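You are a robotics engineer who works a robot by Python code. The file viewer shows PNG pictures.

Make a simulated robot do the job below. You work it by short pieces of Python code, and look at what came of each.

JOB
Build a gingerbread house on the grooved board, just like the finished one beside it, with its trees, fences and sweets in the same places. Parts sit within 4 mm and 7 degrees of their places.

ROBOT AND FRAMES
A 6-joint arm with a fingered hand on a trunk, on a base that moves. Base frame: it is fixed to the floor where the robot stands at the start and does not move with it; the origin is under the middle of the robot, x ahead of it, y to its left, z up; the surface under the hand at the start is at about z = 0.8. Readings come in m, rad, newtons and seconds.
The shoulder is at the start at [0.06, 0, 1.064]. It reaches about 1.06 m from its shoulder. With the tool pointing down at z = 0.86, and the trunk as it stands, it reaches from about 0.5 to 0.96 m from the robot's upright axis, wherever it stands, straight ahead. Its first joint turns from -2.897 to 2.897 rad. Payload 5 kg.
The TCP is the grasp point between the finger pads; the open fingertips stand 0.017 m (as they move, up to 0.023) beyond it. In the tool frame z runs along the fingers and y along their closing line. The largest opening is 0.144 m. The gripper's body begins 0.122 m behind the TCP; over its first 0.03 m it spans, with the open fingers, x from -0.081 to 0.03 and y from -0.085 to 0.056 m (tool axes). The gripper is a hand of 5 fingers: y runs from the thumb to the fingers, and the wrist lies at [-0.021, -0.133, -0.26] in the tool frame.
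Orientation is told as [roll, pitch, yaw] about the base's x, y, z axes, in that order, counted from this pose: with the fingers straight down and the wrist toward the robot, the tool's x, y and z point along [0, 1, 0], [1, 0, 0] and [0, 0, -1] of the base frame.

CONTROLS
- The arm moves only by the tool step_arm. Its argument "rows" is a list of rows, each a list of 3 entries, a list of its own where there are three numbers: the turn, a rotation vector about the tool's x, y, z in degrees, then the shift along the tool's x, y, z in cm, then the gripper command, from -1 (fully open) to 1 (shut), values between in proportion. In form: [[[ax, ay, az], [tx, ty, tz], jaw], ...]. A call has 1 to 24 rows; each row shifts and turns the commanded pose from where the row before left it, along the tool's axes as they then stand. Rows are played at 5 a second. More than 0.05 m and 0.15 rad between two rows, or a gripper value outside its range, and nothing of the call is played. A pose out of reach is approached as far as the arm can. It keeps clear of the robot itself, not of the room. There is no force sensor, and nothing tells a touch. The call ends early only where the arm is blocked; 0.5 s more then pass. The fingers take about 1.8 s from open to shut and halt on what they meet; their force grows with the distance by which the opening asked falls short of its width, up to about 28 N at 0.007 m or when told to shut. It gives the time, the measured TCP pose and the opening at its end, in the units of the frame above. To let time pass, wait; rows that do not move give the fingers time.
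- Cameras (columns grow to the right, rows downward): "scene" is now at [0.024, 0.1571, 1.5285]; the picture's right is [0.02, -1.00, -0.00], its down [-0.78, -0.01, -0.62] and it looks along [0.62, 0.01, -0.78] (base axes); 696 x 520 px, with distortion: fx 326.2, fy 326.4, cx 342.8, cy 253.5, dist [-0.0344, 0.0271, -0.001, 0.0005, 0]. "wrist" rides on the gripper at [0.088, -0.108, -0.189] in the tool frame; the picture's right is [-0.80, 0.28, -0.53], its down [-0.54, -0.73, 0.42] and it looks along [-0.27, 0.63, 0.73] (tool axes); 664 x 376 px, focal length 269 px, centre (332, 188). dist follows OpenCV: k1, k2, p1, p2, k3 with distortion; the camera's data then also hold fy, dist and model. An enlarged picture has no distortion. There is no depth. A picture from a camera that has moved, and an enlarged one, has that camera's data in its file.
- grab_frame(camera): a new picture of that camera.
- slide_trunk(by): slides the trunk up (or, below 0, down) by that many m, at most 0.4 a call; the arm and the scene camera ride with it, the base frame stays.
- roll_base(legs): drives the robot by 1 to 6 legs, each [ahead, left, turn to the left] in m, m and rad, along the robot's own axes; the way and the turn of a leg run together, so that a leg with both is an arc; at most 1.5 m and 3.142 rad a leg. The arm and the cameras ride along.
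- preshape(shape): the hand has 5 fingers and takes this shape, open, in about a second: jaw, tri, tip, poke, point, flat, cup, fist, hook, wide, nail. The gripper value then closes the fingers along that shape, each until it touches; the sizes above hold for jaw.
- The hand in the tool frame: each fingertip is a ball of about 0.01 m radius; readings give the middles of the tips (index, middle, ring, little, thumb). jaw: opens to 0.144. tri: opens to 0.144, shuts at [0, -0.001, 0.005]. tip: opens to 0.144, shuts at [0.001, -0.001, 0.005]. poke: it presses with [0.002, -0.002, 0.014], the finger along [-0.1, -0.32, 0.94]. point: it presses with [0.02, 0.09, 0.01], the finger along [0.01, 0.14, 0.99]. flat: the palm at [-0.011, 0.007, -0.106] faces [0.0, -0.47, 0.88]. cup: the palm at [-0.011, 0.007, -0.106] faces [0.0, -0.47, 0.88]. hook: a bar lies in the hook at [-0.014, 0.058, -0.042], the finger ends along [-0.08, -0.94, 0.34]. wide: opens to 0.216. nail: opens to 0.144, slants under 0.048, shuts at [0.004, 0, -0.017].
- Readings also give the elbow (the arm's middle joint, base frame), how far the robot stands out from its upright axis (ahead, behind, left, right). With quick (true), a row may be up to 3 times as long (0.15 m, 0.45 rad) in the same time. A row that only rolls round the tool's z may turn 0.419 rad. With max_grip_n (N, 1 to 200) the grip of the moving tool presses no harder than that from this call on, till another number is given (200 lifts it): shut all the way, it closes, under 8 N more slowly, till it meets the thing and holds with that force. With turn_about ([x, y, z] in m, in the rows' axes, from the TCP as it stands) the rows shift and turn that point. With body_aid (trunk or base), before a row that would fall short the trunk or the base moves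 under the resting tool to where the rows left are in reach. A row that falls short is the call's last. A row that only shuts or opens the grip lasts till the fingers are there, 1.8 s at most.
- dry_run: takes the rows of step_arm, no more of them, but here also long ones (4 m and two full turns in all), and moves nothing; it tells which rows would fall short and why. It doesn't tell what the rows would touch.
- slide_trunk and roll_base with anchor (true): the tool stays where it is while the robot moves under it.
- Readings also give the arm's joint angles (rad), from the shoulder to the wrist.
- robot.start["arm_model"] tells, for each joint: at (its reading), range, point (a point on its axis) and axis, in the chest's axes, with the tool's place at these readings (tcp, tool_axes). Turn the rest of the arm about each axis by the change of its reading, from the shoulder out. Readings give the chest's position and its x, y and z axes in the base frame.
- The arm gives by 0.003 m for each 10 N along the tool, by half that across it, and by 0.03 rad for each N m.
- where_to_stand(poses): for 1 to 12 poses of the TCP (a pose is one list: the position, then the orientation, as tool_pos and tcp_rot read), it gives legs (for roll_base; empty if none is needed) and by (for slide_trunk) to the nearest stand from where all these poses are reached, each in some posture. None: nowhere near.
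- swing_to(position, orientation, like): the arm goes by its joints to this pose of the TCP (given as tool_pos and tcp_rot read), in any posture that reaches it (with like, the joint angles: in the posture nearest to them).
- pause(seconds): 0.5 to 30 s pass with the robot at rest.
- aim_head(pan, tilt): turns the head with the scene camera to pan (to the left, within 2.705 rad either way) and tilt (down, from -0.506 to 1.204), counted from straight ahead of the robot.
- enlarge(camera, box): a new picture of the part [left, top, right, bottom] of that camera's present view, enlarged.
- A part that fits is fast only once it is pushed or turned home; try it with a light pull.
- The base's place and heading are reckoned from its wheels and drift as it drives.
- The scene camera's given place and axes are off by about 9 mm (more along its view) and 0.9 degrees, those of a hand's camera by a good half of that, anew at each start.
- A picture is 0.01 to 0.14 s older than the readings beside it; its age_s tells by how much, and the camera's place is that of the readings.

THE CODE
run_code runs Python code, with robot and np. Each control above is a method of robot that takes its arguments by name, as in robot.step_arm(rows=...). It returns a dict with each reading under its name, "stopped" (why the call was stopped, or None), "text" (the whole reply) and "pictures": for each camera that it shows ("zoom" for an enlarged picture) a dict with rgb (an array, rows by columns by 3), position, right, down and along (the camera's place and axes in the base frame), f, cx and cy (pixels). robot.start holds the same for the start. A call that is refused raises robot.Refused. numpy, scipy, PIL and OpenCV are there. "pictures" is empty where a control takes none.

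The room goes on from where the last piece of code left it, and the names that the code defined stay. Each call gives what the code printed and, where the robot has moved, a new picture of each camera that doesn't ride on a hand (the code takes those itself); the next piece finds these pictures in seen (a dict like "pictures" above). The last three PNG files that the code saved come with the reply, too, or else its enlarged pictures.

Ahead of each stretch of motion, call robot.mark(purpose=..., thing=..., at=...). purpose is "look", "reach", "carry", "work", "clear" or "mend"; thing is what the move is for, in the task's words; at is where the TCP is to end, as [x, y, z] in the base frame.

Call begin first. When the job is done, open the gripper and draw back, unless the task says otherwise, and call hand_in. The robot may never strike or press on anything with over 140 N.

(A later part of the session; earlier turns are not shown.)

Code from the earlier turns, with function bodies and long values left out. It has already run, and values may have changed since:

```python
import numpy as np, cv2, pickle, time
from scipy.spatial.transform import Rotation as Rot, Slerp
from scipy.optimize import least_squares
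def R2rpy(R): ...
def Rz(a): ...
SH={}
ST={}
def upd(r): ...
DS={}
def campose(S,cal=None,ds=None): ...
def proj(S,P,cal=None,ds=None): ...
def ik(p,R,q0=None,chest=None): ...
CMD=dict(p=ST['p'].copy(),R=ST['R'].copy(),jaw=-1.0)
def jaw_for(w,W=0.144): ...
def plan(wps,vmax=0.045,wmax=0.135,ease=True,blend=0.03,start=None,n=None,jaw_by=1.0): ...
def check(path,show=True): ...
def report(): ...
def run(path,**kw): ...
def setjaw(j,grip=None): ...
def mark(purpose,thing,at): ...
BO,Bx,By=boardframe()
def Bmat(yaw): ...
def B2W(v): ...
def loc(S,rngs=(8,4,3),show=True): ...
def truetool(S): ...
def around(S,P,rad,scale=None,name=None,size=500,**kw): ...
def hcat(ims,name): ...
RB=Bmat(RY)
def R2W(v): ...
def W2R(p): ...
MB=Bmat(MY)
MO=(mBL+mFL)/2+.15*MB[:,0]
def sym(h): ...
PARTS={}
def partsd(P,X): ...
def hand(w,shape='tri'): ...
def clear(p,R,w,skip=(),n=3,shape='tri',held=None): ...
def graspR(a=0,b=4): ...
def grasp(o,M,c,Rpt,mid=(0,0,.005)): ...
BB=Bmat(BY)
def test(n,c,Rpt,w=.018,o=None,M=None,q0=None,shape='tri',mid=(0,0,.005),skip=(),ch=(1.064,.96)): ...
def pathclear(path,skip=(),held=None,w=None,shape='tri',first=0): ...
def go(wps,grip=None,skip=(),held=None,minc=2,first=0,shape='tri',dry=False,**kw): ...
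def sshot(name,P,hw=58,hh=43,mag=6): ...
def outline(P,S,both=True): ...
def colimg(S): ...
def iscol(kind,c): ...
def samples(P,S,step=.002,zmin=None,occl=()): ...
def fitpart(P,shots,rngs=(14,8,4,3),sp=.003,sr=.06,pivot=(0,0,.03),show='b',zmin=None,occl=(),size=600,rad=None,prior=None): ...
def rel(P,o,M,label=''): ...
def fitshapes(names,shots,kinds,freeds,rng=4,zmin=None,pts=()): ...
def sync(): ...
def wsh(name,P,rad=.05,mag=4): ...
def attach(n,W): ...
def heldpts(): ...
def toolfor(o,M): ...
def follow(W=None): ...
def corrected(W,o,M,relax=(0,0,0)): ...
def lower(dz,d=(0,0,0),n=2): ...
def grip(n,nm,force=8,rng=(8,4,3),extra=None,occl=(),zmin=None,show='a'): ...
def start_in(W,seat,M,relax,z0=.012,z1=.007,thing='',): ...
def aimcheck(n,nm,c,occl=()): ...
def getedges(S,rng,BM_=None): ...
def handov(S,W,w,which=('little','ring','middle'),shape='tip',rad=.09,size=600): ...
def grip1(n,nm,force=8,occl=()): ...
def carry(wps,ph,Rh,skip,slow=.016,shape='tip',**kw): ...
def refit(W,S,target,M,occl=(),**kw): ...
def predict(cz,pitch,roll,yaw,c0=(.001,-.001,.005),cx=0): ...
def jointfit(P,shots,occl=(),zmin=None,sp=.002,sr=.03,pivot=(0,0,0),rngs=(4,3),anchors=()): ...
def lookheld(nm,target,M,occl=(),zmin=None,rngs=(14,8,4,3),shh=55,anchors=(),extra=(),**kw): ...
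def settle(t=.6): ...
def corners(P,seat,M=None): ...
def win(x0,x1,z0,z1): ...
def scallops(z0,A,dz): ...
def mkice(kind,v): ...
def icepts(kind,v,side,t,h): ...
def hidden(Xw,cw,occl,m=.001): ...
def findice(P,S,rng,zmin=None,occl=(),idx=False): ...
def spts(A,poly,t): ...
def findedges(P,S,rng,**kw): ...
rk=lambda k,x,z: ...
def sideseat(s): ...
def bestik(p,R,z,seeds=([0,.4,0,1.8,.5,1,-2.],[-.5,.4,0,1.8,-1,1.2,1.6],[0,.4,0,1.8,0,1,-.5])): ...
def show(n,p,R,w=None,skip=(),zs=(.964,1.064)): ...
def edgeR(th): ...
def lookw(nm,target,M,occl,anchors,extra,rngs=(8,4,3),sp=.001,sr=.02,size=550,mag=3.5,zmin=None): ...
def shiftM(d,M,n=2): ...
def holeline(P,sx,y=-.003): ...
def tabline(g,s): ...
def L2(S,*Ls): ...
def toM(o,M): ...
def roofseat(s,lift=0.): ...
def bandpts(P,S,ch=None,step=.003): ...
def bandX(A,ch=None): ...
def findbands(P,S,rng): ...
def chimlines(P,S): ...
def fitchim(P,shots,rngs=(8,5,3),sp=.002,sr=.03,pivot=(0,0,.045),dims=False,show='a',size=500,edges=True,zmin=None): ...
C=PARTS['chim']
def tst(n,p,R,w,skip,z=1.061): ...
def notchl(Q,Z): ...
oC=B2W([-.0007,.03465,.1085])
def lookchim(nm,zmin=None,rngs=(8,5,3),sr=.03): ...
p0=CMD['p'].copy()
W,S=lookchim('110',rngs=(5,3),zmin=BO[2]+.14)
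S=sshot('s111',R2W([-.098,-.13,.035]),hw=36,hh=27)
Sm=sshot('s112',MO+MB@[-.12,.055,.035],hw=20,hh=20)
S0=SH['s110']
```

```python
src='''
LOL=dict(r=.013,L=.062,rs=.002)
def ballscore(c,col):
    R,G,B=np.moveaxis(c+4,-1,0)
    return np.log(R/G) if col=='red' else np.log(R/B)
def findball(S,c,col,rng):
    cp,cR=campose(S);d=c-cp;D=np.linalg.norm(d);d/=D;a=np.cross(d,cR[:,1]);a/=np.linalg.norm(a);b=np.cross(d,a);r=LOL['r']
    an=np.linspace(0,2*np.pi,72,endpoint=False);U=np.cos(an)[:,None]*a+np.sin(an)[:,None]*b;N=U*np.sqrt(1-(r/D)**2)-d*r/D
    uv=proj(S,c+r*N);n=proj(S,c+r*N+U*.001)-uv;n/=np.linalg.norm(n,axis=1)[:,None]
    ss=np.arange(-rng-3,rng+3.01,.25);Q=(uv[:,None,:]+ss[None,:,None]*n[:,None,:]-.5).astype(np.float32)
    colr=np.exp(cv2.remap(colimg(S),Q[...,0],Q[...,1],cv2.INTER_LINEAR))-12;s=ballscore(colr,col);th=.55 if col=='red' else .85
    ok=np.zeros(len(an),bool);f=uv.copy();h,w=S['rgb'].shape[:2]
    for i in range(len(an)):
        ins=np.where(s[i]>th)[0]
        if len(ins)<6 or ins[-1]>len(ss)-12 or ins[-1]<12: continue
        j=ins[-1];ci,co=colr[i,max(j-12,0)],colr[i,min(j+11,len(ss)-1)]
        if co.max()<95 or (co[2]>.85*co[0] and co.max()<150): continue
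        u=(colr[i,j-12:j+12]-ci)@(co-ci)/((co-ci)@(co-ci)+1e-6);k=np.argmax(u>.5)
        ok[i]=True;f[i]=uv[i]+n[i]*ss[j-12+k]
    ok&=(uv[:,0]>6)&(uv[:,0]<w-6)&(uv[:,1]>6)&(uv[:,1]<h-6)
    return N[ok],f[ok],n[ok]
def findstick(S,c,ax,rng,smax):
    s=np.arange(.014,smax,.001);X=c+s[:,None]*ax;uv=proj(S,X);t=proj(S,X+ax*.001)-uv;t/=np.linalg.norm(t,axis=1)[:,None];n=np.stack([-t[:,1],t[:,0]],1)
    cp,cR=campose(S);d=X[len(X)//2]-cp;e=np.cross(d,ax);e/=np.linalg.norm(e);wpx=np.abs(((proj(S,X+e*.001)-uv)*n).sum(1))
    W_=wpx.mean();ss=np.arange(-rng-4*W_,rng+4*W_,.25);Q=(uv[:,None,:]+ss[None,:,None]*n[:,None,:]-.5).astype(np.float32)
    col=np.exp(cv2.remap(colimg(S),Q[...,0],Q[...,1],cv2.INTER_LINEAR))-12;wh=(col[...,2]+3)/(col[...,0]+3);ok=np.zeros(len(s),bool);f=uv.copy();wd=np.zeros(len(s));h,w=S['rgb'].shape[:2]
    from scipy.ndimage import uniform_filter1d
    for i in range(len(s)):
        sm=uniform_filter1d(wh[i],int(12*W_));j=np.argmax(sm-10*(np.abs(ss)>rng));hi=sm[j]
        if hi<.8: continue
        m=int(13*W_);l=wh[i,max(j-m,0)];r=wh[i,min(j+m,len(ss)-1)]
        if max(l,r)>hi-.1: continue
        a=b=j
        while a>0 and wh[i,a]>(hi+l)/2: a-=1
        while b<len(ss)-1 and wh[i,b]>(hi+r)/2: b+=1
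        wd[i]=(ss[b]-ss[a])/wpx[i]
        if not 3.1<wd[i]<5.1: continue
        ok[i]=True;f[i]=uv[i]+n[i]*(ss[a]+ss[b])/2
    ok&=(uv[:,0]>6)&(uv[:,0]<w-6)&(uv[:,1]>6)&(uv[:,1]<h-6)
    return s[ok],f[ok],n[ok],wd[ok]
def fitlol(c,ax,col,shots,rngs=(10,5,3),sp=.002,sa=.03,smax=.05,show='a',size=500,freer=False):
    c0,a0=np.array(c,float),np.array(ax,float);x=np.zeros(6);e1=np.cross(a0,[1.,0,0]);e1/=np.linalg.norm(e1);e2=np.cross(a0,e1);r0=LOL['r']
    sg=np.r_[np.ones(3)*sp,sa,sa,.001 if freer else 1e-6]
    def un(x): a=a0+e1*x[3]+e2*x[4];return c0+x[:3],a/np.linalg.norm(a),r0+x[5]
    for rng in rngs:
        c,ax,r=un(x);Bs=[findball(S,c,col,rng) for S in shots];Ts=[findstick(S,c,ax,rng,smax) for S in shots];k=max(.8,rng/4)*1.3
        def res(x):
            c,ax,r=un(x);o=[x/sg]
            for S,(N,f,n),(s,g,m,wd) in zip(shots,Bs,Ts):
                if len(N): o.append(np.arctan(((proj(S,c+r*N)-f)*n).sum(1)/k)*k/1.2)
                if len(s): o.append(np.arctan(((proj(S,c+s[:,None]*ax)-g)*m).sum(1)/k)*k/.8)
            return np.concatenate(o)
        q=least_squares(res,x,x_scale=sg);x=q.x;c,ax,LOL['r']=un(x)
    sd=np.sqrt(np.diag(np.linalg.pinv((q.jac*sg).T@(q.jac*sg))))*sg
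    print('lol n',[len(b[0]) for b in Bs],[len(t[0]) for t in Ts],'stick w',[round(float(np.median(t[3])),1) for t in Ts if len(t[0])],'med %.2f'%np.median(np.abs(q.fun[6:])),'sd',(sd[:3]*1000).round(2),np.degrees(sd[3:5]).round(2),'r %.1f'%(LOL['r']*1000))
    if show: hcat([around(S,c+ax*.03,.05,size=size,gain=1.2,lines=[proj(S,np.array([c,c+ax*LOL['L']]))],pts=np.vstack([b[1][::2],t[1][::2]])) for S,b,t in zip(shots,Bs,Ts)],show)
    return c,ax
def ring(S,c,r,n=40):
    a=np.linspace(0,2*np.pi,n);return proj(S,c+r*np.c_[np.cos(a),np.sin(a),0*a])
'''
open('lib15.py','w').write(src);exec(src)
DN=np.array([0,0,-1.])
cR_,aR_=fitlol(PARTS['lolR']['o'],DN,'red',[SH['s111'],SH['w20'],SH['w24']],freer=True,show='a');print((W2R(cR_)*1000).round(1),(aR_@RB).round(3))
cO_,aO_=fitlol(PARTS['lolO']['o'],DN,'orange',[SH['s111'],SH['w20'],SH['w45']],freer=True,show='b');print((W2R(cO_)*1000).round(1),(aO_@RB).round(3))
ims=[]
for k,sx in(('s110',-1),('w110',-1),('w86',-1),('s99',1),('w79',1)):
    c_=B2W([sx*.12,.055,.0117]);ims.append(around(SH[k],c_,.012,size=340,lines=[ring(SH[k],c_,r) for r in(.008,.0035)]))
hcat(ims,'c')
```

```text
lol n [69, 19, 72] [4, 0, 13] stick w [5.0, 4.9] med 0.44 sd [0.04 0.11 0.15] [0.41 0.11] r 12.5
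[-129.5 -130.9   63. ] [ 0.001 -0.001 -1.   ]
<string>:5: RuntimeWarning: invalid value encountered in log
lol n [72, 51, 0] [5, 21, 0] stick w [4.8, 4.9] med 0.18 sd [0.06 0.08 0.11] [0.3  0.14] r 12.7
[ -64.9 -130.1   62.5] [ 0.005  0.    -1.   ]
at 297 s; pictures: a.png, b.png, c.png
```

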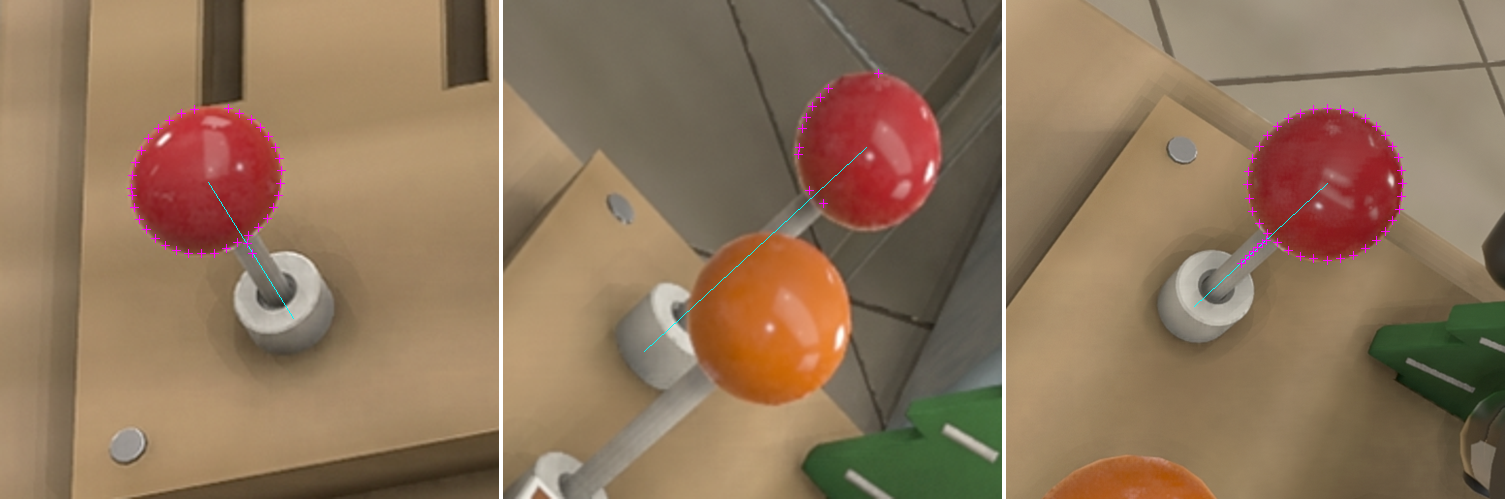

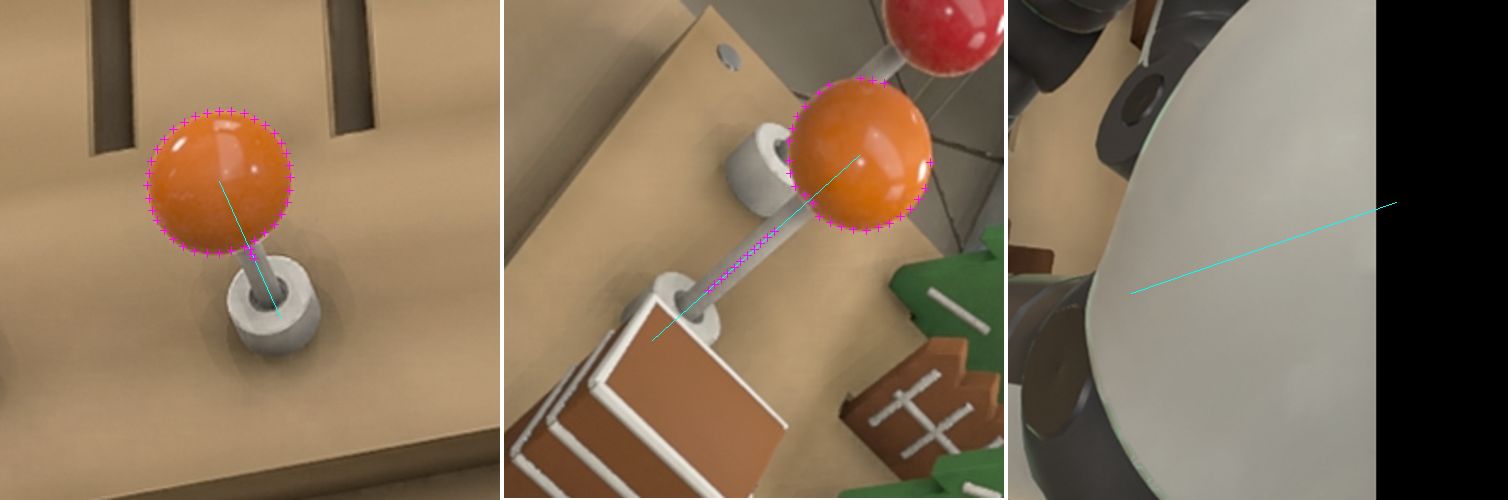

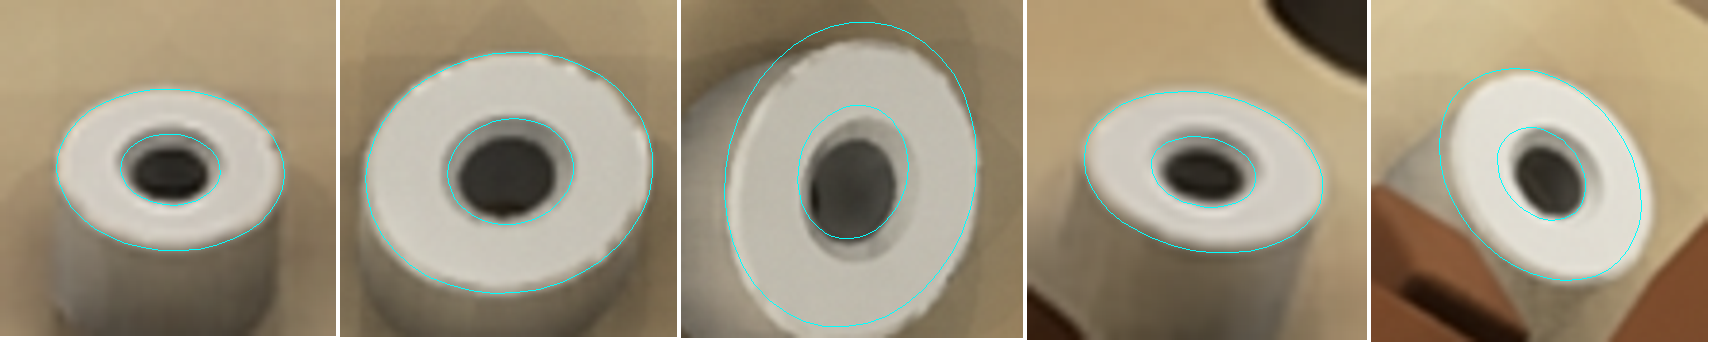

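```python
src=open('lib15.py').read().replace('3.1<wd[i]<5.1','3.9<wd[i]<6.0').replace('int(13*W_)','int(16*W_)').replace('-rng-4*W_,rng+4*W_','-rng-5*W_,rng+5*W_').replace('int(12*W_)','int(15*W_)').replace('R,G,B=np.moveaxis(c+4,-1,0)','R,G,B=np.moveaxis(np.maximum(c,0)+4,-1,0)').replace('r=.013','r=.0126')
open('lib15.py','w').write(src);exec(src)
PARTS['lolR']['o']=cR_;PARTS['lolO']['o']=cO_
MIDB=np.array([0,.001,.005])
def lolR_(yaw,a,b=0): return Rz(yaw)@Bmat(0)@graspR(a,b)
def tst(n,c,R,w,skip):
    p=c-R@MIDB;q,e=ik(p,R,[0.2,.4,0,2.,.8,.8,-1.5])
    print(n,p.round(3),np.degrees(R2rpy(R)).round(0),q.round(2),'err %.4f'%e,clear(p,R,w,skip=skip,shape='tri',n=2))
for a in(0,10):
  for yaw in(20,45,70):
    tst(f'pickR a{a} y{yaw}',cR_,lolR_(yaw,a),.036,['lolR'])
  for yaw in(-10,17,35,50):
    tst(f'   placeL a{a} y{yaw}',B2W([-.12,.055,.0625]),lolR_(yaw,a),.036,['lolR'])
for a in(0,-10):
  for yaw in(20,45,70):
    tst(f'pickO a{a} y{yaw}',cO_,lolR_(yaw,a),.036,['lolO','lolR'])
  for yaw in(-10,17,35):
    tst(f'   placeR a{a} y{yaw}',B2W([.12,.055,.0625]),lolR_(yaw,a),.036,['lolO'])
print([(k,PARTS[k]['kind']) for k in PARTS])
```

```text
pickR a0 y20 [0.305 0.405 0.887] [ 0.  0. 20.] [-1.22  0.03  0.    2.35  2.28 -0.66 -1.27] err 0.0000 [(39.6, 'lolO', 'middle'), (52.0, 'rack', 'index')]
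pickR a0 y45 [0.305 0.405 0.887] [ 0.  0. 45.] [-1.06 -0.04  0.    2.42  2.31 -0.25 -1.98] err 0.0000 [(30.9, 'lolO', 'thumb'), (52.0, 'rack', 'index')]
pickR a0 y70 [0.306 0.404 0.887] [ 0.  0. 70.] [-0.89 -0.01  0.    2.38  0.87  0.28 -1.26] err 0.0000 [(16.5, 'lolO', 'thumb'), (52.0, 'rack', 'index')]
   placeL a0 y-10 [0.729 0.136 0.889] [  0.   0. -10.] [-0.25  0.47  0.    1.73  2.6  -0.49 -2.05] err 0.0000 [(1.6, 'r6', 'middle'), (14.1, 'g4', 'middle')]
   placeL a0 y17 [0.729 0.136 0.889] [ 0.  0. 17.] [-0.14  0.48  0.    1.73  0.22  0.36 -0.51] err 0.0000 [(6.5, 'g4', 'little'), (13.3, 'r6', 'middle')]
   placeL a0 y35 [0.729 0.136 0.889] [ 0.  0. 35.] [-0.07  0.53  0.    1.65  0.55  0.58 -1.23] err 0.0000 [(14.4, 'r6', 'thumb'), (16.1, 'g4', 'little')]
   placeL a0 y50 [0.729 0.135 0.889] [ 0.  0. 50.] [-0.03  0.59  0.    1.54  0.56  0.81 -1.58] err 0.0000 [(7.0, 'r6', 'thumb'), (23.4, 'g4', 'little')]
pickR a10 y20 [0.305 0.406 0.887] [-10.  -0.  20.] [-1.29  0.12  0.    2.24  2.4  -0.88 -1.3 ] err 0.0000 [(39.6, 'lolO', 'middle'), (50.0, 'rack', 'index')]
pickR a10 y45 [0.305 0.405 0.887] [-10.   0.  45.] [-1.19  0.    0.    2.37  2.16 -0.49 -1.72] err 0.0000 [(31.3, 'lolO', 'thumb'), (50.0, 'rack', 'index')]
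pickR a10 y70 [0.305 0.405 0.887] [-10.   0.  70.] [-1.02 -0.04  0.    2.42 -0.21  0.11 -0.1 ] err 0.0000 [(18.1, 'lolO', 'thumb'), (50.0, 'rack', 'index')]
   placeL a10 y-10 [0.729 0.137 0.888] [-10.   0. -10.] [-0.33  0.52  0.    1.65  2.5  -0.7  -1.91] err 0.0000 [(2.4, 'r6', 'middle'), (16.1, 'g4', 'middle')]
   placeL a10 y17 [0.728 0.137 0.888] [-10.   0.  17.] [-0.22  0.46  0.    1.75 -0.42  0.33  0.08] err 0.0000 [(13.3, 'r6', 'middle'), (22.1, 'g4', 'little')]
   placeL a10 y35 [0.728 0.136 0.888] [-10.   0.  35.] [-0.15  0.47  0.    1.73  0.39  0.37 -1.03] err 0.0000 [(15.2, 'r6', 'thumb'), (30.4, 'g4', 'little')]
   placeL a10 y50 [0.728 0.136 0.888] [-10.   0.  50.] [-0.09  0.51  0.    1.67  0.62  0.57 -1.59] err 0.0000 [(7.8, 'r6', 'thumb'), (28.7, 'g1', 'thumb')]
pickO a0 y20 [0.32  0.342 0.887] [ 0.  0. 20.] [-1.1  -0.11  0.    2.5  -1.21  0.57  1.5 ] err 0.0000 [(51.5, 'rack', 'index'), (69.5, 'table', 'index')]
pickO a0 y45 [0.32  0.342 0.887] [ 0.  0. 45.] [-0.91 -0.16  0.    2.54 -0.62  0.16  0.64] err 0.0000 [(51.5, 'rack', 'index'), (69.5, 'table', 'index')]
pickO a0 y70 [0.32  0.341 0.887] [ 0.  0. 70.] [-0.73 -0.1   0.    2.49  0.95  0.39 -1.53] err 0.0000 [(51.5, 'rack', 'index'), (69.5, 'table', 'index')]
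   placeR a0 y-10 [ 0.799 -0.093  0.889] [  0.   0. -10.] [ 0.15  0.62  0.    1.49 -0.15  0.44 -0.06] err 0.0000 [(10.9, 'r3', 'thumb'), (30.1, 'g1', 'thumb')]
   placeR a0 y17 [ 0.799 -0.094  0.889] [ 0.  0. 17.] [ 0.24  0.69  0.    1.38  0.42  0.68 -1.14] err 0.0000 [(14.3, 'r3', 'index'), (27.9, 'g4', 'index')]
   placeR a0 y35 [ 0.799 -0.094  0.889] [ 0.  0. 35.] [ 0.29  0.79  0.    1.21  0.43  0.97 -1.55] err 0.0000 [(6.2, 'r3', 'index'), (19.0, 'g4', 'index')]
pickO a-10 y20 [0.32  0.341 0.886] [10.  0. 20.] [-0.98 -0.17  0.    2.57 -1.19  0.32  1.62] err 0.0044 [(49.5, 'rack', 'middle'), (67.5, 'table', 'middle')]
pickO a-10 y45 [0.321 0.341 0.886] [10.  0. 45.] [-0.76 -0.15  0.    2.55  1.04  0.2  -1.05] err 0.0000 [(49.5, 'rack', 'middle'), (67.5, 'table', 'middle')]
pickO a-10 y70 [0.321 0.341 0.886] [10.  0. 70.] [-0.61 -0.02  0.    2.42  0.96  0.62 -1.65] err 0.0000 [(49.5, 'rack', 'middle'), (67.5, 'table', 'middle')]
   placeR a-10 y-10 [ 0.799 -0.094  0.888] [ 10.   0. -10.] [ 0.23  0.63  0.    1.5   0.33  0.47 -0.47] err 0.0000 [(11.8, 'r3', 'thumb'), (31.8, 'g1', 'thumb')]
   placeR a-10 y17 [ 0.799 -0.094  0.888] [10.  0. 17.] [ 0.3   0.77  0.    1.26  0.49  0.89 -1.22] err 0.0000 [(14.4, 'r3', 'index'), (28.4, 'g4', 'index')]
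   placeR a-10 y35 [ 0.799 -0.095  0.888] [10.  0. 35.] [ 0.33  0.92  0.    1.    0.37  1.23 -1.53] err 0.0000 [(6.7, 'r3', 'index'), (20.5, 'g4', 'index')]
[('g1', 'gable'), ('s2', 'side'), ('r3', 'roof'), ('g4', 'gable'), ('s5', 'side'), ('r6', 'roof'), ('tl1', 'treeL'), ('f2', 'fence'), ('tu3', 'treeU'), ('door', 'door'), ('tu5', 'treeU'), ('f6', 'fence'), ('tl7', 'treeL'), ('chim', 'chim'), ('lolR', 'ball'), ('lolO', 'ball'), ('rack', 'box'), ('board', 'box'), ('table', 'box'), ('model', 'box'), ('mtree-1', 'box'), ('mlol-1', 'ball'), ('sock-1', 'box'), ('gum-1-46', 'ball'), ('gum-1-76', 'ball'), ('mtree1', 'box'), ('mlol1', 'ball'), ('sock1', 'box'), ('gum1-46', 'ball'), ('gum1-76', 'ball')]
at 297 s; pictures: none, as the robot has not moved
```

```python
for a in(0,-5):
  for yaw in(70,78,85,100):
    tst(f'pickO a{a} y{yaw}',cO_,lolR_(yaw,a),.036,['lolO'])
for yaw in(90,105): tst(f'pickR a0 y{yaw}',cR_,lolR_(yaw,0),.036,['lolO','lolR'])
for yaw in(28,): tst(f'placeL a0 y{yaw}',B2W([-.12,.055,.0625]),lolR_(yaw,0),.036,['lolR'])
for yaw in(5,10): tst(f'placeR a0 y{yaw}',B2W([.12,.055,.0625]),lolR_(yaw,0),.036,['lolO'])
```

```text
pickO a0 y70 [0.32  0.341 0.887] [ 0.  0. 70.] [-0.73 -0.1   0.    2.49  0.95  0.39 -1.53] err 0.0000 [(10.2, 'lolR', 'index'), (51.5, 'rack', 'index')]
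pickO a0 y78 [0.321 0.341 0.887] [ 0.  0. 78.] [-0.69 -0.07  0.    2.45  0.93  0.52 -1.72] err 0.0000 [(8.8, 'lolR', 'index'), (51.5, 'rack', 'index')]
pickO a0 y85 [0.321 0.341 0.887] [ 0.  0. 85.] [-0.66 -0.03  0.    2.41  0.89  0.62 -1.86] err 0.0000 [(8.5, 'lolR', 'index'), (51.5, 'rack', 'index')]
pickO a0 y100 [0.321 0.341 0.887] [  0.   0. 100.] [-0.61  0.05  0.    2.32  0.75  0.84 -2.09] err 0.0000 [(10.3, 'lolR', 'middle'), (51.5, 'rack', 'index')]
pickO a-5 y70 [0.321 0.341 0.887] [ 5.  0. 70.] [-0.67 -0.06  0.    2.46  0.97  0.51 -1.6 ] err 0.0000 [(11.1, 'lolR', 'index'), (50.5, 'rack', 'middle')]
pickO a-5 y78 [0.321 0.341 0.887] [ 5. -0. 78.] [-0.63 -0.02  0.    2.41  0.91  0.63 -1.74] err 0.0000 [(9.7, 'lolR', 'index'), (50.5, 'rack', 'middle')]
pickO a-5 y85 [0.321 0.341 0.887] [ 5. -0. 85.] [-0.61  0.02  0.    2.36  0.84  0.73 -1.85] err 0.0000 [(9.3, 'lolR', 'index'), (50.5, 'rack', 'middle')]
pickO a-5 y100 [0.321 0.341 0.887] [  5.   0. 100.] [-0.59  0.11  0.    2.26  0.68  0.94 -2.06] err 0.0000 [(10.5, 'lolR', 'middle'), (50.5, 'rack', 'middle')]
pickR a0 y90 [0.306 0.404 0.887] [ 0.  0. 90.] [-0.79  0.07  0.    2.29  0.88  0.6  -1.78] err 0.0000 [(52.0, 'rack', 'index'), (70.0, 'table', 'index')]
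pickR a0 y105 [0.306 0.404 0.887] [  0.   0. 105.] [-0.75  0.15  0.    2.2   0.75  0.82 -2.02] err 0.0000 [(52.0, 'rack', 'index'), (70.0, 'table', 'index')]
placeL a0 y28 [0.729 0.136 0.889] [ 0.  0. 28.] [-0.1   0.5   0.    1.68  0.48  0.48 -1.01] err 0.0000 [(11.5, 'g4', 'little'), (18.2, 'r6', 'thumb')]
placeR a0 y5 [ 0.799 -0.093  0.889] [0. 0. 5.] [ 0.21  0.65  0.    1.45  0.27  0.53 -0.74] err 0.0000 [(18.8, 'r3', 'thumb'), (34.3, 'g4', 'index')]
placeR a0 y10 [ 0.799 -0.094  0.889] [ 0.  0. 10.] [ 0.22  0.66  0.    1.42  0.36  0.58 -0.92] err 0.0000 [(17.8, 'r3', 'index'), (31.6, 'g4', 'index')]
at 297 s; pictures: none, as the robot has not moved
```

```python
pr=CMD['p']+[0,0,-.0005];Rc=CMD['R'].copy()
RgO=lolR_(85,0);pgO=cO_-RgO@MIDB
sl=Slerp([0,1],Rot.from_matrix([Rc,RgO]))
pu=pr+[-.03,.018,.058]
mark('clear','chimney',pu)
run([(pr,Rc,CMD['jaw'])]);setjaw(jaw_for(.04))
print(ST['fingertips'])
path=plan([(pr+[0,0,.036],None,None),(pu,sl(.08).as_matrix(),None)],blend=.012,vmax=.025)
print([clear(p,R,.04,shape='tip',n=1)[0] for p,R,j in path])
run(path)
S=sshot('s113',B2W([0,0,.09]),hw=75,hh=62);loc(S,show=False)
Q=dict(PARTS['r6']);jointfit(Q,[S],occl=[PARTS['r3']],sp=1e-5,sr=1e-4,anchors=['g1','r3'],rngs=(6,4,3))
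C['o'],C['M']=oC.copy(),BB.copy();fitchim(C,[S],sp=[.001,.0007,.001],sr=.015,zmin=BO[2]+.14,size=600);rel(C,oC,BB,'chimney released')
```

```text
t 298.0 p [0.745  0.0148 0.9865] rpy [ 9.74 -2.06 16.73] err mm [-1.7 -0.1  1. ] deg [0.02 0.04 0.33] width 0.0187 stopped None chest z 1.062
t 299.6 p [0.7464 0.0147 0.9848] rpy [ 9.74 -2.01 16.62] err mm [-0.3 -0.2 -0.7] deg [0.   0.09 0.21] width 0.0418 stopped None chest z 1.0619
[[-0.0001, 0.0312, 0.005], [-0.0123, -0.0058, -0.068], [-0.0357, -0.0087, -0.0795], [-0.0524, -0.0119, -0.0871], [0.0001, -0.0305, 0.0044]]
[(7.2, 'chim', 'thumb'), (15.5, 'chim', 'index'), (24.0, 'chim', 'index'), (32.5, 'chim', 'index'), (37.7, 'chim', 'index')]
t 301.2 p [0.7167 0.0335 1.0443] rpy [ 8.71 -2.58 21.94] err mm [0.  0.6 0.8] deg [-0.12 -0.27  0.04] width 0.0418 stopped None chest z 1.0619
joint [(261, 0.19), (231, 0.48)] sd [0.01 0.01 0.01] [0.01 0.01 0.01]
chim n [29] [1] med 0.10 sd [0.36 0.58 0.54] [0.69 0.47 0.59]
chimney released off mm [ 0.1 -0.1 -0.5] rot deg [ 0.1 -0.1  0. ]
at 301 s; pictures: scene, a.png
```

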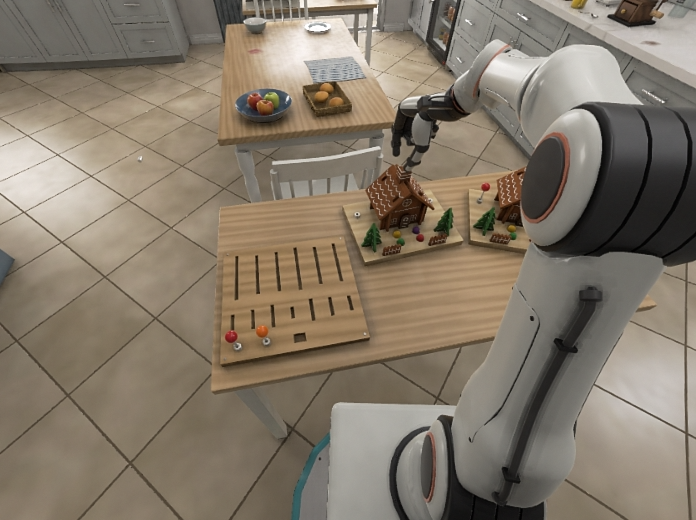

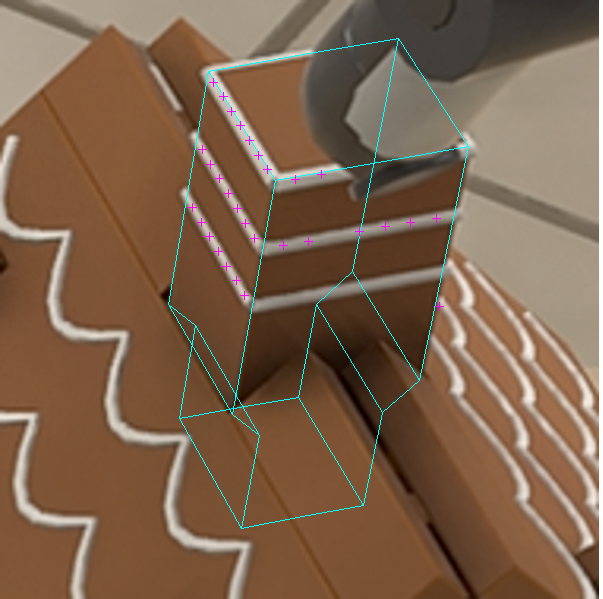

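```python
mark('reach','orange lollipop',pgO)
upd(robot.preshape(shape='tri'));CMD['jaw']=-1.;report()
jl=jaw_for(.035)
sl=Slerp([0,1],Rot.from_matrix([CMD['R'],RgO]))
wps=[(np.array([.42,.27,1.0]),sl(.85).as_matrix(),jl),(pgO+[0.003,0,.06],RgO,jl),(pgO+[0,0,.010],RgO,jl)]
go(wps,shape='tri',blend=.025,vmax=.042,minc=4);settle()
print(ST['fingertips'])
def lolaim(nm,c,col):
    W=wsh('w'+nm,[c-[0,0,.02]],.05,mag=5)
    c2,a2=fitlol(c,DN,col,[W],sa=.003,sp=.002,rngs=(14,6,3))
    tp,tR=truetool(W);print('ball moved',((c2-c)*1000).round(1),'ball in tool',((c2-tp)@tR*1000).round(1));return W,c2,(c2-tp)@tR
W,c2,bt=lolaim('114',cO_,'orange')
S=sshot('s114',cO_,hw=30,hh=25);DS['s114']=DS['s113'].copy();around(S,cO_,.06,size=500,name='b')
```

```text
t 302.1 p [0.7166 0.0335 1.0443] rpy [ 8.77 -2.58 21.94] err mm [-0.1  0.6  0.8] deg [-0.06 -0.24  0.04] width 0.1322 stopped None chest z 1.0619
rows 15 ikerr 0.0000 max dq 0.11 min|q6| 0.64 qend [-0.66 -0.05  0.    2.41  0.84  0.64 -1.81]
clear [((7.5, 'lolO', 'index'), 14), ((51.6, 'chim', 'middle'), 0), ((120.6, 'tu5', 'thumb'), 4)]
t 306.3 p [0.3192 0.3407 0.8948] rpy [-0.29  0.06 84.91] err mm [-1.5 -0.7 -1.8] deg [-0.08 -0.28 -0.09] width 0.0348 stopped None chest z 1.0615
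[[0.0119, 0.0268, 0.0062], [-0.0125, 0.0281, 0.005], [-0.0346, -0.01, -0.0789], [-0.051, -0.0117, -0.0885], [-0.0007, -0.0282, 0.0039]]
w114 cam-tool [0.3 0.8 1.7] fk-tool [0.  1.3 1.1] [-0.02  0.13  0.04] [-0.02  0.04 -0.02]
lol n [55] [15] stick w [5.0] med 0.26 sd [0.28 0.28 0.52] [0.14 0.14] r 12.6
ball moved [-1.  -0.4  1.3] ball in tool [-0.3  0.6 12.9]
at 307 s; pictures: scene, a.png, b.png
```

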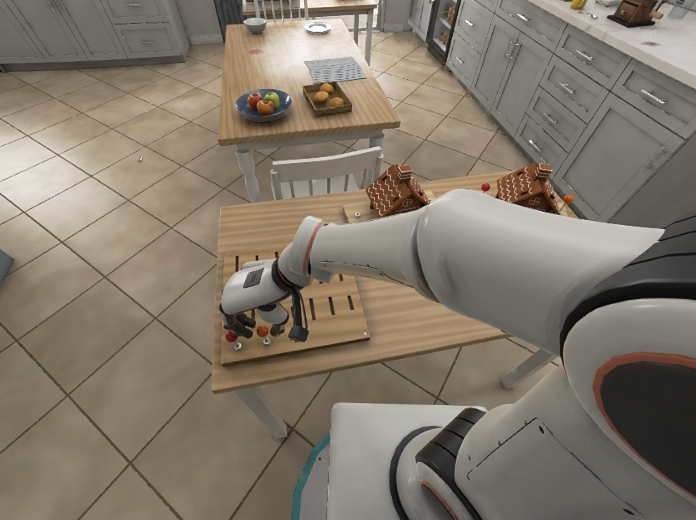

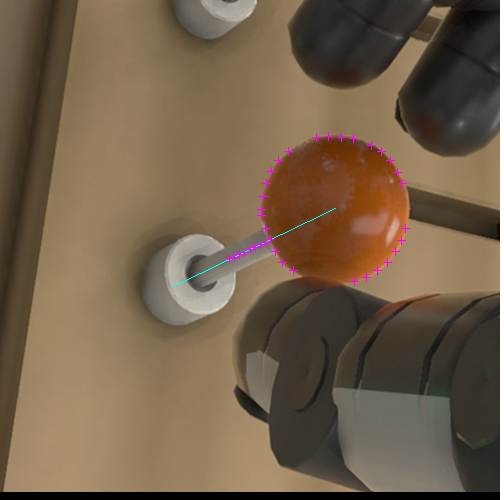

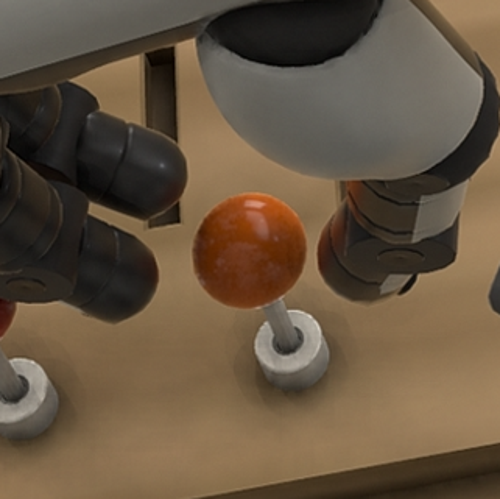

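```python
shiftM([0,-.0005,.0085],CMD['R'],n=2)
setjaw(1.0,grip=8)
print(ST['fingertips'])
W,c2,bt=lolaim('115',c2,'orange')
```

```text
t 307.8 p [0.3188 0.3402 0.887 ] rpy [-0.29  0.17 84.91] err mm [-1.8 -0.7 -1.1] deg [-0.2  -0.27 -0.09] width 0.0348 stopped None chest z 1.0615
t 309.5 p [0.3189 0.3399 0.8868] rpy [-0.29  0.17 84.91] err mm [-1.7 -1.  -1.3] deg [-0.2  -0.27 -0.09] width 0.0162 stopped None chest z 1.0615
[[0.0124, 0.0162, 0.0056], [-0.0128, 0.0166, 0.0059], [-0.0341, -0.0093, -0.0868], [-0.0508, -0.0094, -0.0949], [0.0006, -0.0205, 0.0041]]
w115 cam-tool [0.  1.2 0.4] fk-tool [0.5 1.7 1.2] [-0.07  0.18 -0.  ] [ 0.11 -0.01  0.03]
lol n [25] [13] stick w [5.0] med 0.59 sd [0.44 0.43 0.86] [0.16 0.16] r 12.6
ball moved [-1.4 -1.5  1.4] ball in tool [ 0.6 -0.4  3. ]
at 309 s; pictures: scene, a.png
```

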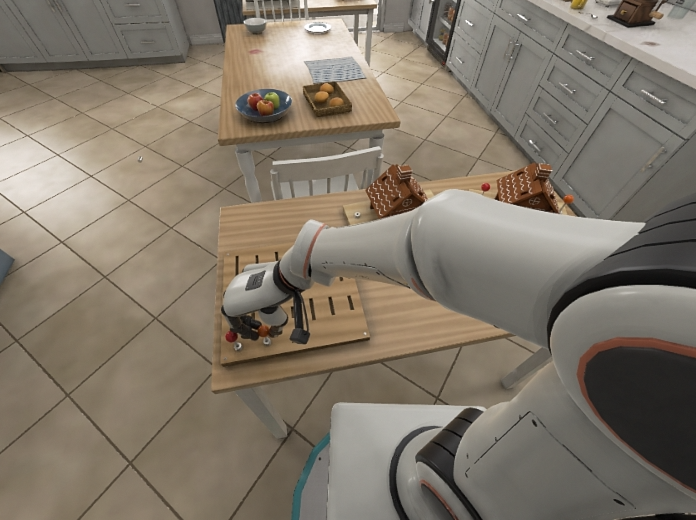

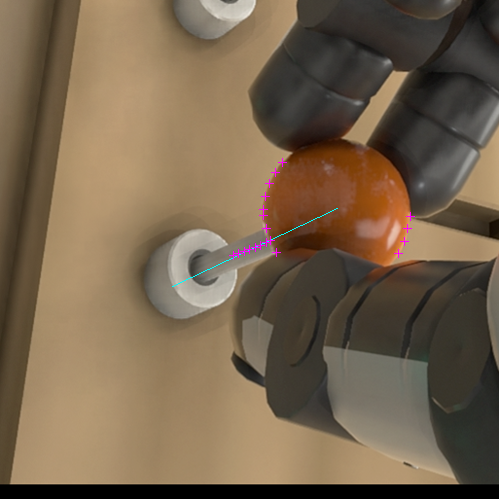

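```python
skR=B2W([.12,.055,.0117]);skL=B2W([-.12,.055,.0117])
bt=np.array([0,0,.0045])
heldL=bt+np.array([[0,0,s] for s in np.arange(0,.0721,.006)])
RhO=lolR_(8,0);phO=skR+[0,0,.085]-RhO@bt
Rc=CMD['R'].copy();sl=Slerp([0,1],Rot.from_matrix([Rc,RhO]));p0=CMD['p'].copy()
pre=[(p0+[0,0,z],Rc,CMD['jaw']) for z in(.003,.010,.021,.038)]
wps=[(p0+[0.005,-.003,.075],None,None),(B2W([-.1,-.11,.205]),sl(.6).as_matrix(),None),(B2W([.06,-.05,.21]),sl(.95).as_matrix(),None),(phO+[0,0,.075],RhO,None),(phO,RhO,None)]
path=pre+plan(wps,start=pre[-1],blend=.03,vmax=.044)
e,dq=check(path)
cl=[clear(p,R,.02,skip=['lolO'],shape='tri',held=heldL,n=1)[0] for p,R,j in path];print(cl)
assert e<.002 and min(c[0] for c in cl[3:])>8
mark('carry','orange lollipop',skR+[0,0,.0555])
if len(path)>24: run(path[:4]);run(path[4:])
else: run(path)
settle();print(ST['fingertips'])
def lolshots(nm,sk):
    W=wsh('w'+nm,[sk+[0,0,.09],sk-[0,0,.012]],.025,mag=6)
    S0=sshot('s'+nm+'b',B2W([0,0,.05]),hw=80,hh=55);loc(S0,show=False)
    S=sshot('s'+nm,sk+[0,0,.035],hw=24,hh=24);DS['s'+nm]=DS['s'+nm+'b'].copy()
    return W,S
W,S=lolshots('116',skR)
tp,tR=truetool(W)
c,ax=fitlol(tp+tR@bt,DN,'orange',[W,S],rngs=(20,10,5,3),smax=.06,size=600)
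print('ball vs socket',((c-skR)@BB*1000).round(1),'axis',(ax@BB).round(3),'in tool',((c-tp)@tR*1000).round(1))
hcat([around(Z,skR+[0,0,.014],.022,size=600,lines=[ring(Z,skR,.008),ring(Z,skR,.0038)],pts=proj(Z,c+np.arange(.055,.076,.005)[:,None]*ax)) for Z in(W,S)],'b')
```

```text
rows 24 ikerr 0.0000 max dq 0.13 min|q6| 0.62 qend [ 0.22  0.63  0.    1.39  0.26  0.63 -0.82]
[(-4.5, 'rack', 'HELD'), (2.5, 'rack', 'HELD'), (13.5, 'rack', 'HELD'), (30.5, 'rack', 'HELD'), (52.3, 'rack', 'HELD'), (72.0, 'rack', 'HELD'), (79.3, 'rack', 'HELD'), (86.4, 'rack', 'HELD'), (93.5, 'rack', 'HELD'), (100.6, 'rack', 'HELD'), (107.6, 'rack', 'HELD'), (114.4, 'tu5', 'HELD'), (84.5, 'tu5', 'HELD'), (66.5, 'tu5', 'HELD'), (69.3, 'tu5', 'HELD'), (55.7, 'r6', 'HELD'), (38.9, 'r3', 'HELD'), (32.7, 'r3', 'HELD'), (34.8, 'g1', 'HELD'), (44.5, 'r3', 'HELD'), (47.5, 'r3', 'HELD'), (37.0, 'r3', 'HELD'), (27.4, 'sock1', 'HELD'), (12.7, 'sock1', 'HELD')]
t 315.4 p [ 0.7997 -0.0937  0.9231] rpy [-0.4  -0.11  8.25] err mm [-0.  -0.4  0.9] deg [-0.38 -0.17  0.25] width 0.0166 stopped None chest z 1.0626
[[0.0125, 0.016, 0.0046], [-0.0125, 0.0176, 0.0053], [-0.0357, -0.0064, -0.0922], [-0.0532, -0.0079, -0.0997], [-0.0009, -0.0208, 0.0035]]
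w116 cam-tool [ 0.1 -1.4 -1. ] fk-tool [ 0.9 -0.8  3.6] [-0.04  0.31  0.01] [-0.04 -0.1  -0.03]
lol n [26, 15] [0, 0] stick w [] med 0.39 sd [0.35 0.22 0.52] [1.72 1.72] r 12.6
ball vs socket [ 2.2  0.2 86.3] axis [ 0.  0. -1.] in tool [-0.9  0.3  4.9]
at 316 s; pictures: scene, a.png, b.png
```

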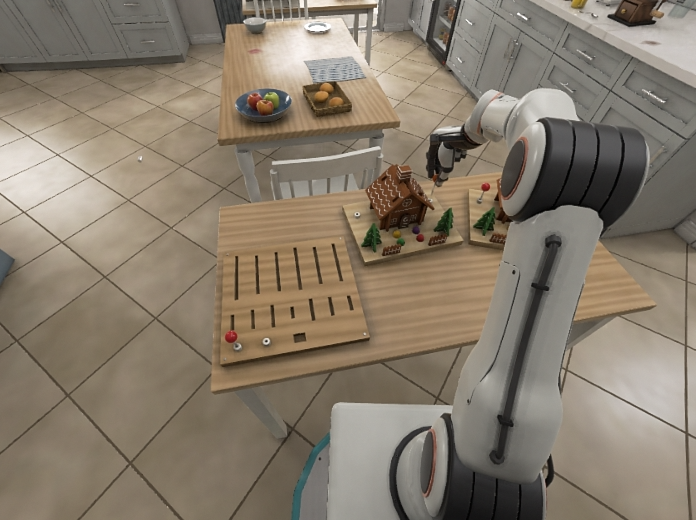

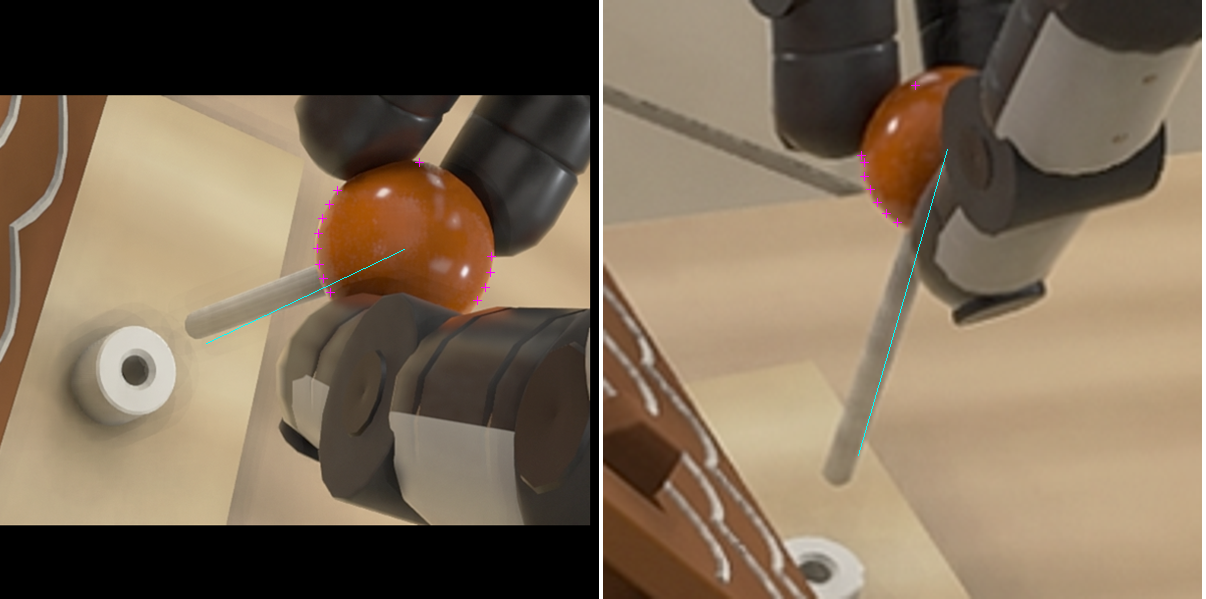

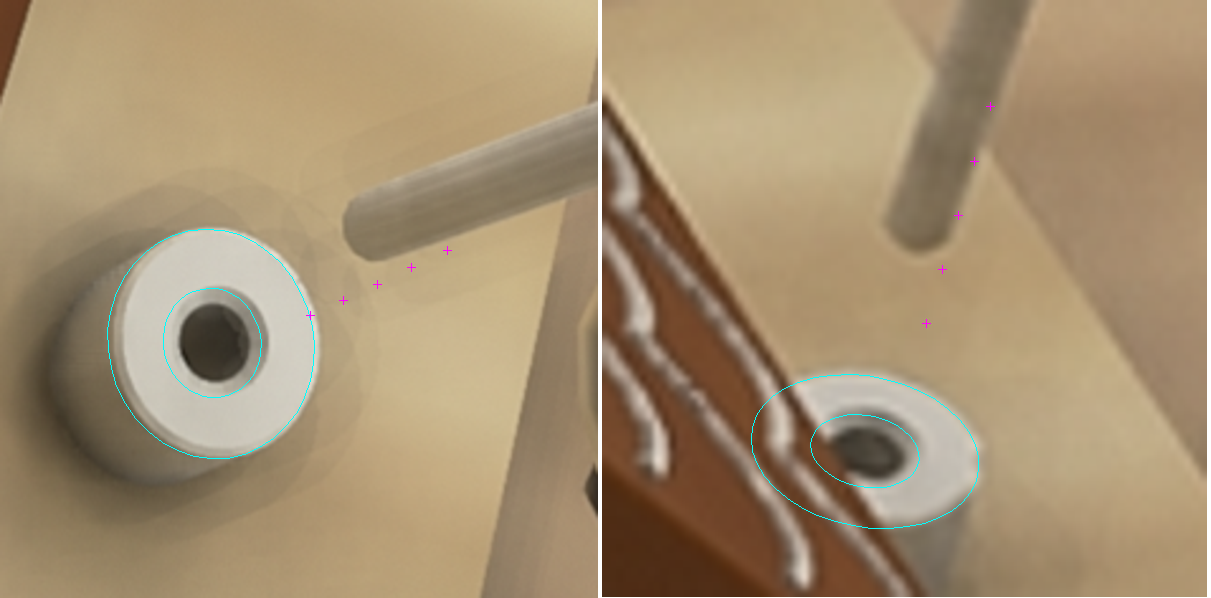

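```python
src='''
def edge1(S,uv,n,rng,minc):
    ss=np.arange(-rng-1.5,rng+1.51,.25);t=np.stack([-n[:,1],n[:,0]],1);pr=0
    for k in(-1.5,0,1.5):
        Q=(uv[:,None,:]+k*t[:,None,:]+ss[None,:,None]*n[:,None,:]-.5).astype(np.float32);pr=pr+cv2.remap(colimg(S),Q[...,0],Q[...,1],cv2.INTER_LINEAR)/3
    d=pr[:,12:]-pr[:,:-12];g=np.sqrt((d**2).sum(2)+4*(d[...,0]-d[...,2])**2);s2=ss[6:-6];i=g.argmax(1);ar=np.arange(len(i))
    h,w=S['rgb'].shape[:2]
    ok=(g.max(1)>minc)&(i>0)&(i<len(s2)-1)&(uv[:,0]>6)&(uv[:,0]<w-6)&(uv[:,1]>6)&(uv[:,1]<h-6)
    return ok,uv+s2[i][:,None]*n,d[ar,i]
def sockfit(S,sk,rngs=(8,4,3)):
    an=np.linspace(0,2*np.pi,60,endpoint=False);U=np.c_[np.cos(an),np.sin(an),0*an];x=np.zeros(2);r=.0079
    for rng in rngs:
        X=sk+np.r_[x,0]+r*U;uv=proj(S,X);t=proj(S,X+np.cross([0,0,1.],U)*.001)-uv;t/=np.linalg.norm(t,axis=1)[:,None];n=np.stack([-t[:,1],t[:,0]],1);n*=np.sign(((proj(S,X+U*.001)-uv)*n).sum(1))[:,None]
        ok,f,d=edge1(S,uv,n,rng,.1);ok&=d[:,2]<-.05
        ii=np.clip(np.round(f-4*n-.5).astype(int),0,np.array(S['rgb'].shape[1::-1])-1);ci=S['rgb'][ii[:,1],ii[:,0]].astype(float);ok&=(ci[:,2]>.87*ci[:,0])&(ci[:,2]>130)
        k=max(1,rng/4)
        q=least_squares(lambda x:np.r_[x/.002,np.arctan(((proj(S,sk+np.r_[x,0]+r*U[ok])-f[ok])*n[ok]).sum(1)/k)*k],x,x_scale=1e-3);x=q.x
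    d0=DS.get(S['name'],np.zeros(6)).copy();tg=proj(S,(sk+np.r_[x,0])[None])[0]
    z=least_squares(lambda d:np.r_[d/.003,(proj(S,sk[None],None,{S['name']:d0+np.r_[d,0,0,0]})[0]-tg)*30],np.zeros(3),x_scale=1e-3).x
    DS[S['name']]=d0+np.r_[z,0,0,0];print(S['name'],'socket n',ok.sum(),'off',(np.r_[x,0]@BB*1000).round(2)[:2],'med %.2f'%np.median(np.abs(q.fun[2:])))
def stickX(S,c,ax,A):
    d=c+ax*.04-campose(S)[0];e=np.cross(d,ax);e/=np.linalg.norm(e);return c+A[:,:1]*ax+A[:,1:2]*e*LOL['rs'],e
def fitlol2(c,ax,col,shots,rngs=(8,5,3,3),sp=.001,sa=.03,smin=.018,smax=.06,show='a',size=600,sk=None):
    c0,a0=np.array(c,float),np.array(ax,float);x=np.zeros(6);e1=np.cross(a0,[1.,0,0]);e1/=np.linalg.norm(e1);e2=np.cross(a0,e1);r0=LOL['rs']
    sg=np.r_[np.ones(3)*sp,sa,sa,.0001]
    def un(x): a=a0+e1*x[3]+e2*x[4];return c0+x[:3],a/np.linalg.norm(a)
    A=np.array([(s,k) for s in np.arange(smin,smax,.001) for k in(-1,1)])
    for rng in rngs:
        c,ax=un(x);Bs=[findball(S,c,col,rng) for S in shots];Ts=[];k=max(.8,rng/4)*1.3
        for S in shots:
            X,e=stickX(S,c,ax,A);uv=proj(S,X);t=proj(S,X+ax*.001)-uv;t/=np.linalg.norm(t,axis=1)[:,None];n=np.stack([-t[:,1],t[:,0]],1);n*=np.sign(((proj(S,X+A[:,1:2]*e*.001)-uv)*n).sum(1))[:,None]
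            ok,f,d=edge1(S,uv,n,min(rng,5) if S['cam']!='wrist' else rng,.1)
            for sgn in(-1,1):
                ii=np.clip(np.round(f+sgn*3*n-.5).astype(int),0,np.array(S['rgb'].shape[1::-1])-1);ci=S['rgb'][ii[:,1],ii[:,0]].astype(float)
                ok&=(ci.max(1)>(85 if sgn<0 else 70))
                if sgn<0: ok&=ci[:,2]>.62*ci[:,0]
            Ts.append((A[ok],f[ok],n[ok]))
        def res(x):
            c,ax=un(x);o=[x/sg];LOL['rs']=r0+x[5]
            for S,(N,f,n),(a,g,m) in zip(shots,Bs,Ts):
                if len(N): o.append(np.arctan(((proj(S,c+LOL['r']*N)-f)*n).sum(1)/k)*k/1.5)
                if len(a): o.append(np.arctan(((proj(S,stickX(S,c,ax,a)[0])-g)*m).sum(1)/k)*k/.9)
            return np.concatenate(o)
        q=least_squares(res,x,x_scale=sg);x=q.x;c,ax=un(x);LOL['rs']=r0+x[5]
    print('lol n',[len(b[0]) for b in Bs],[len(t[0]) for t in Ts],'med %.2f'%np.median(np.abs(q.fun[6:])),'rs %.2f'%(LOL['rs']*1000))
    if show:
        e=c+ax*LOL['L']
        hcat([around(S,c+ax*.047,.04,size=size,gain=1.1,lines=[proj(S,np.array([c,e])),ring(S,e,LOL['rs'])]+([ring(S,sk,.0079),ring(S,sk,.0038)] if sk is not None else []),pts=np.vstack([b[1][::2],t[1][::3]])) for S,b,t in zip(shots,Bs,Ts)],show)
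    return c,ax
'''
open('lib16.py','w').write(src);exec(src)
LOL['rs']=.0025;LOL['L']=.0655
for Z in(W,S): sockfit(Z,skR)
# first guess of the tip from both pictures
def uvfrom(Z,P,rad,size,xy):
    u0=proj(Z,P[None])[0];cp,cR=campose(Z);h=np.linalg.norm(proj(Z,(P+cR[:,0]*rad)[None])[0]-u0);return u0+(np.array(xy)/size*2-1)*h
tp,tR=truetool(W);c0=tp+tR@[-.0005,0,.0045]
best=None
for dx in np.arange(-.08,.081,.02):
  for dy in np.arange(-.08,.081,.02):
    a=DN+BB@[dx,dy,0];a/=np.linalg.norm(a);sc=0
    for Z in(W,S):
        A=np.array([(s,k) for s in np.arange(.035,.06,.002) for k in(-1,1)]);X,e=stickX(Z,c0,a,A);uv=proj(Z,X);n=proj(Z,X+A[:,1:2]*e*.001)-uv;n/=np.linalg.norm(n,axis=1)[:,None]
        ok,f,d=edge1(Z,uv,n,3,.1);sc+=np.minimum(np.linalg.norm(d,axis=1),.3).sum()
    if best is None or sc>best[0]: best=(sc,a)
print(best[1]@BB)
c,ax=fitlol2(c0,best[1],'orange',[W,S],sk=skR)
print('ball vs socket',((c-skR)@BB*1000).round(1),'axis',(ax@BB).round(3),'in tool',((c-tp)@tR*1000).round(1),'tip',((c+ax*LOL['L']-skR)@BB*1000).round(1))
```

```text
w116 socket n 55 off [0.45 0.29] med 0.47
s116 socket n 37 off [0.31 0.4 ] med 0.03
[ 0.0199  0.0797 -0.9966]
lol n [25, 13] [67, 69] med 0.37 rs 2.48
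ball vs socket [ 1.8  0.1 86.2] axis [ 0.031  0.095 -0.995] in tool [-0.9  0.4  4.7] tip [ 3.8  6.3 21. ]
at 316 s; pictures: a.png
```

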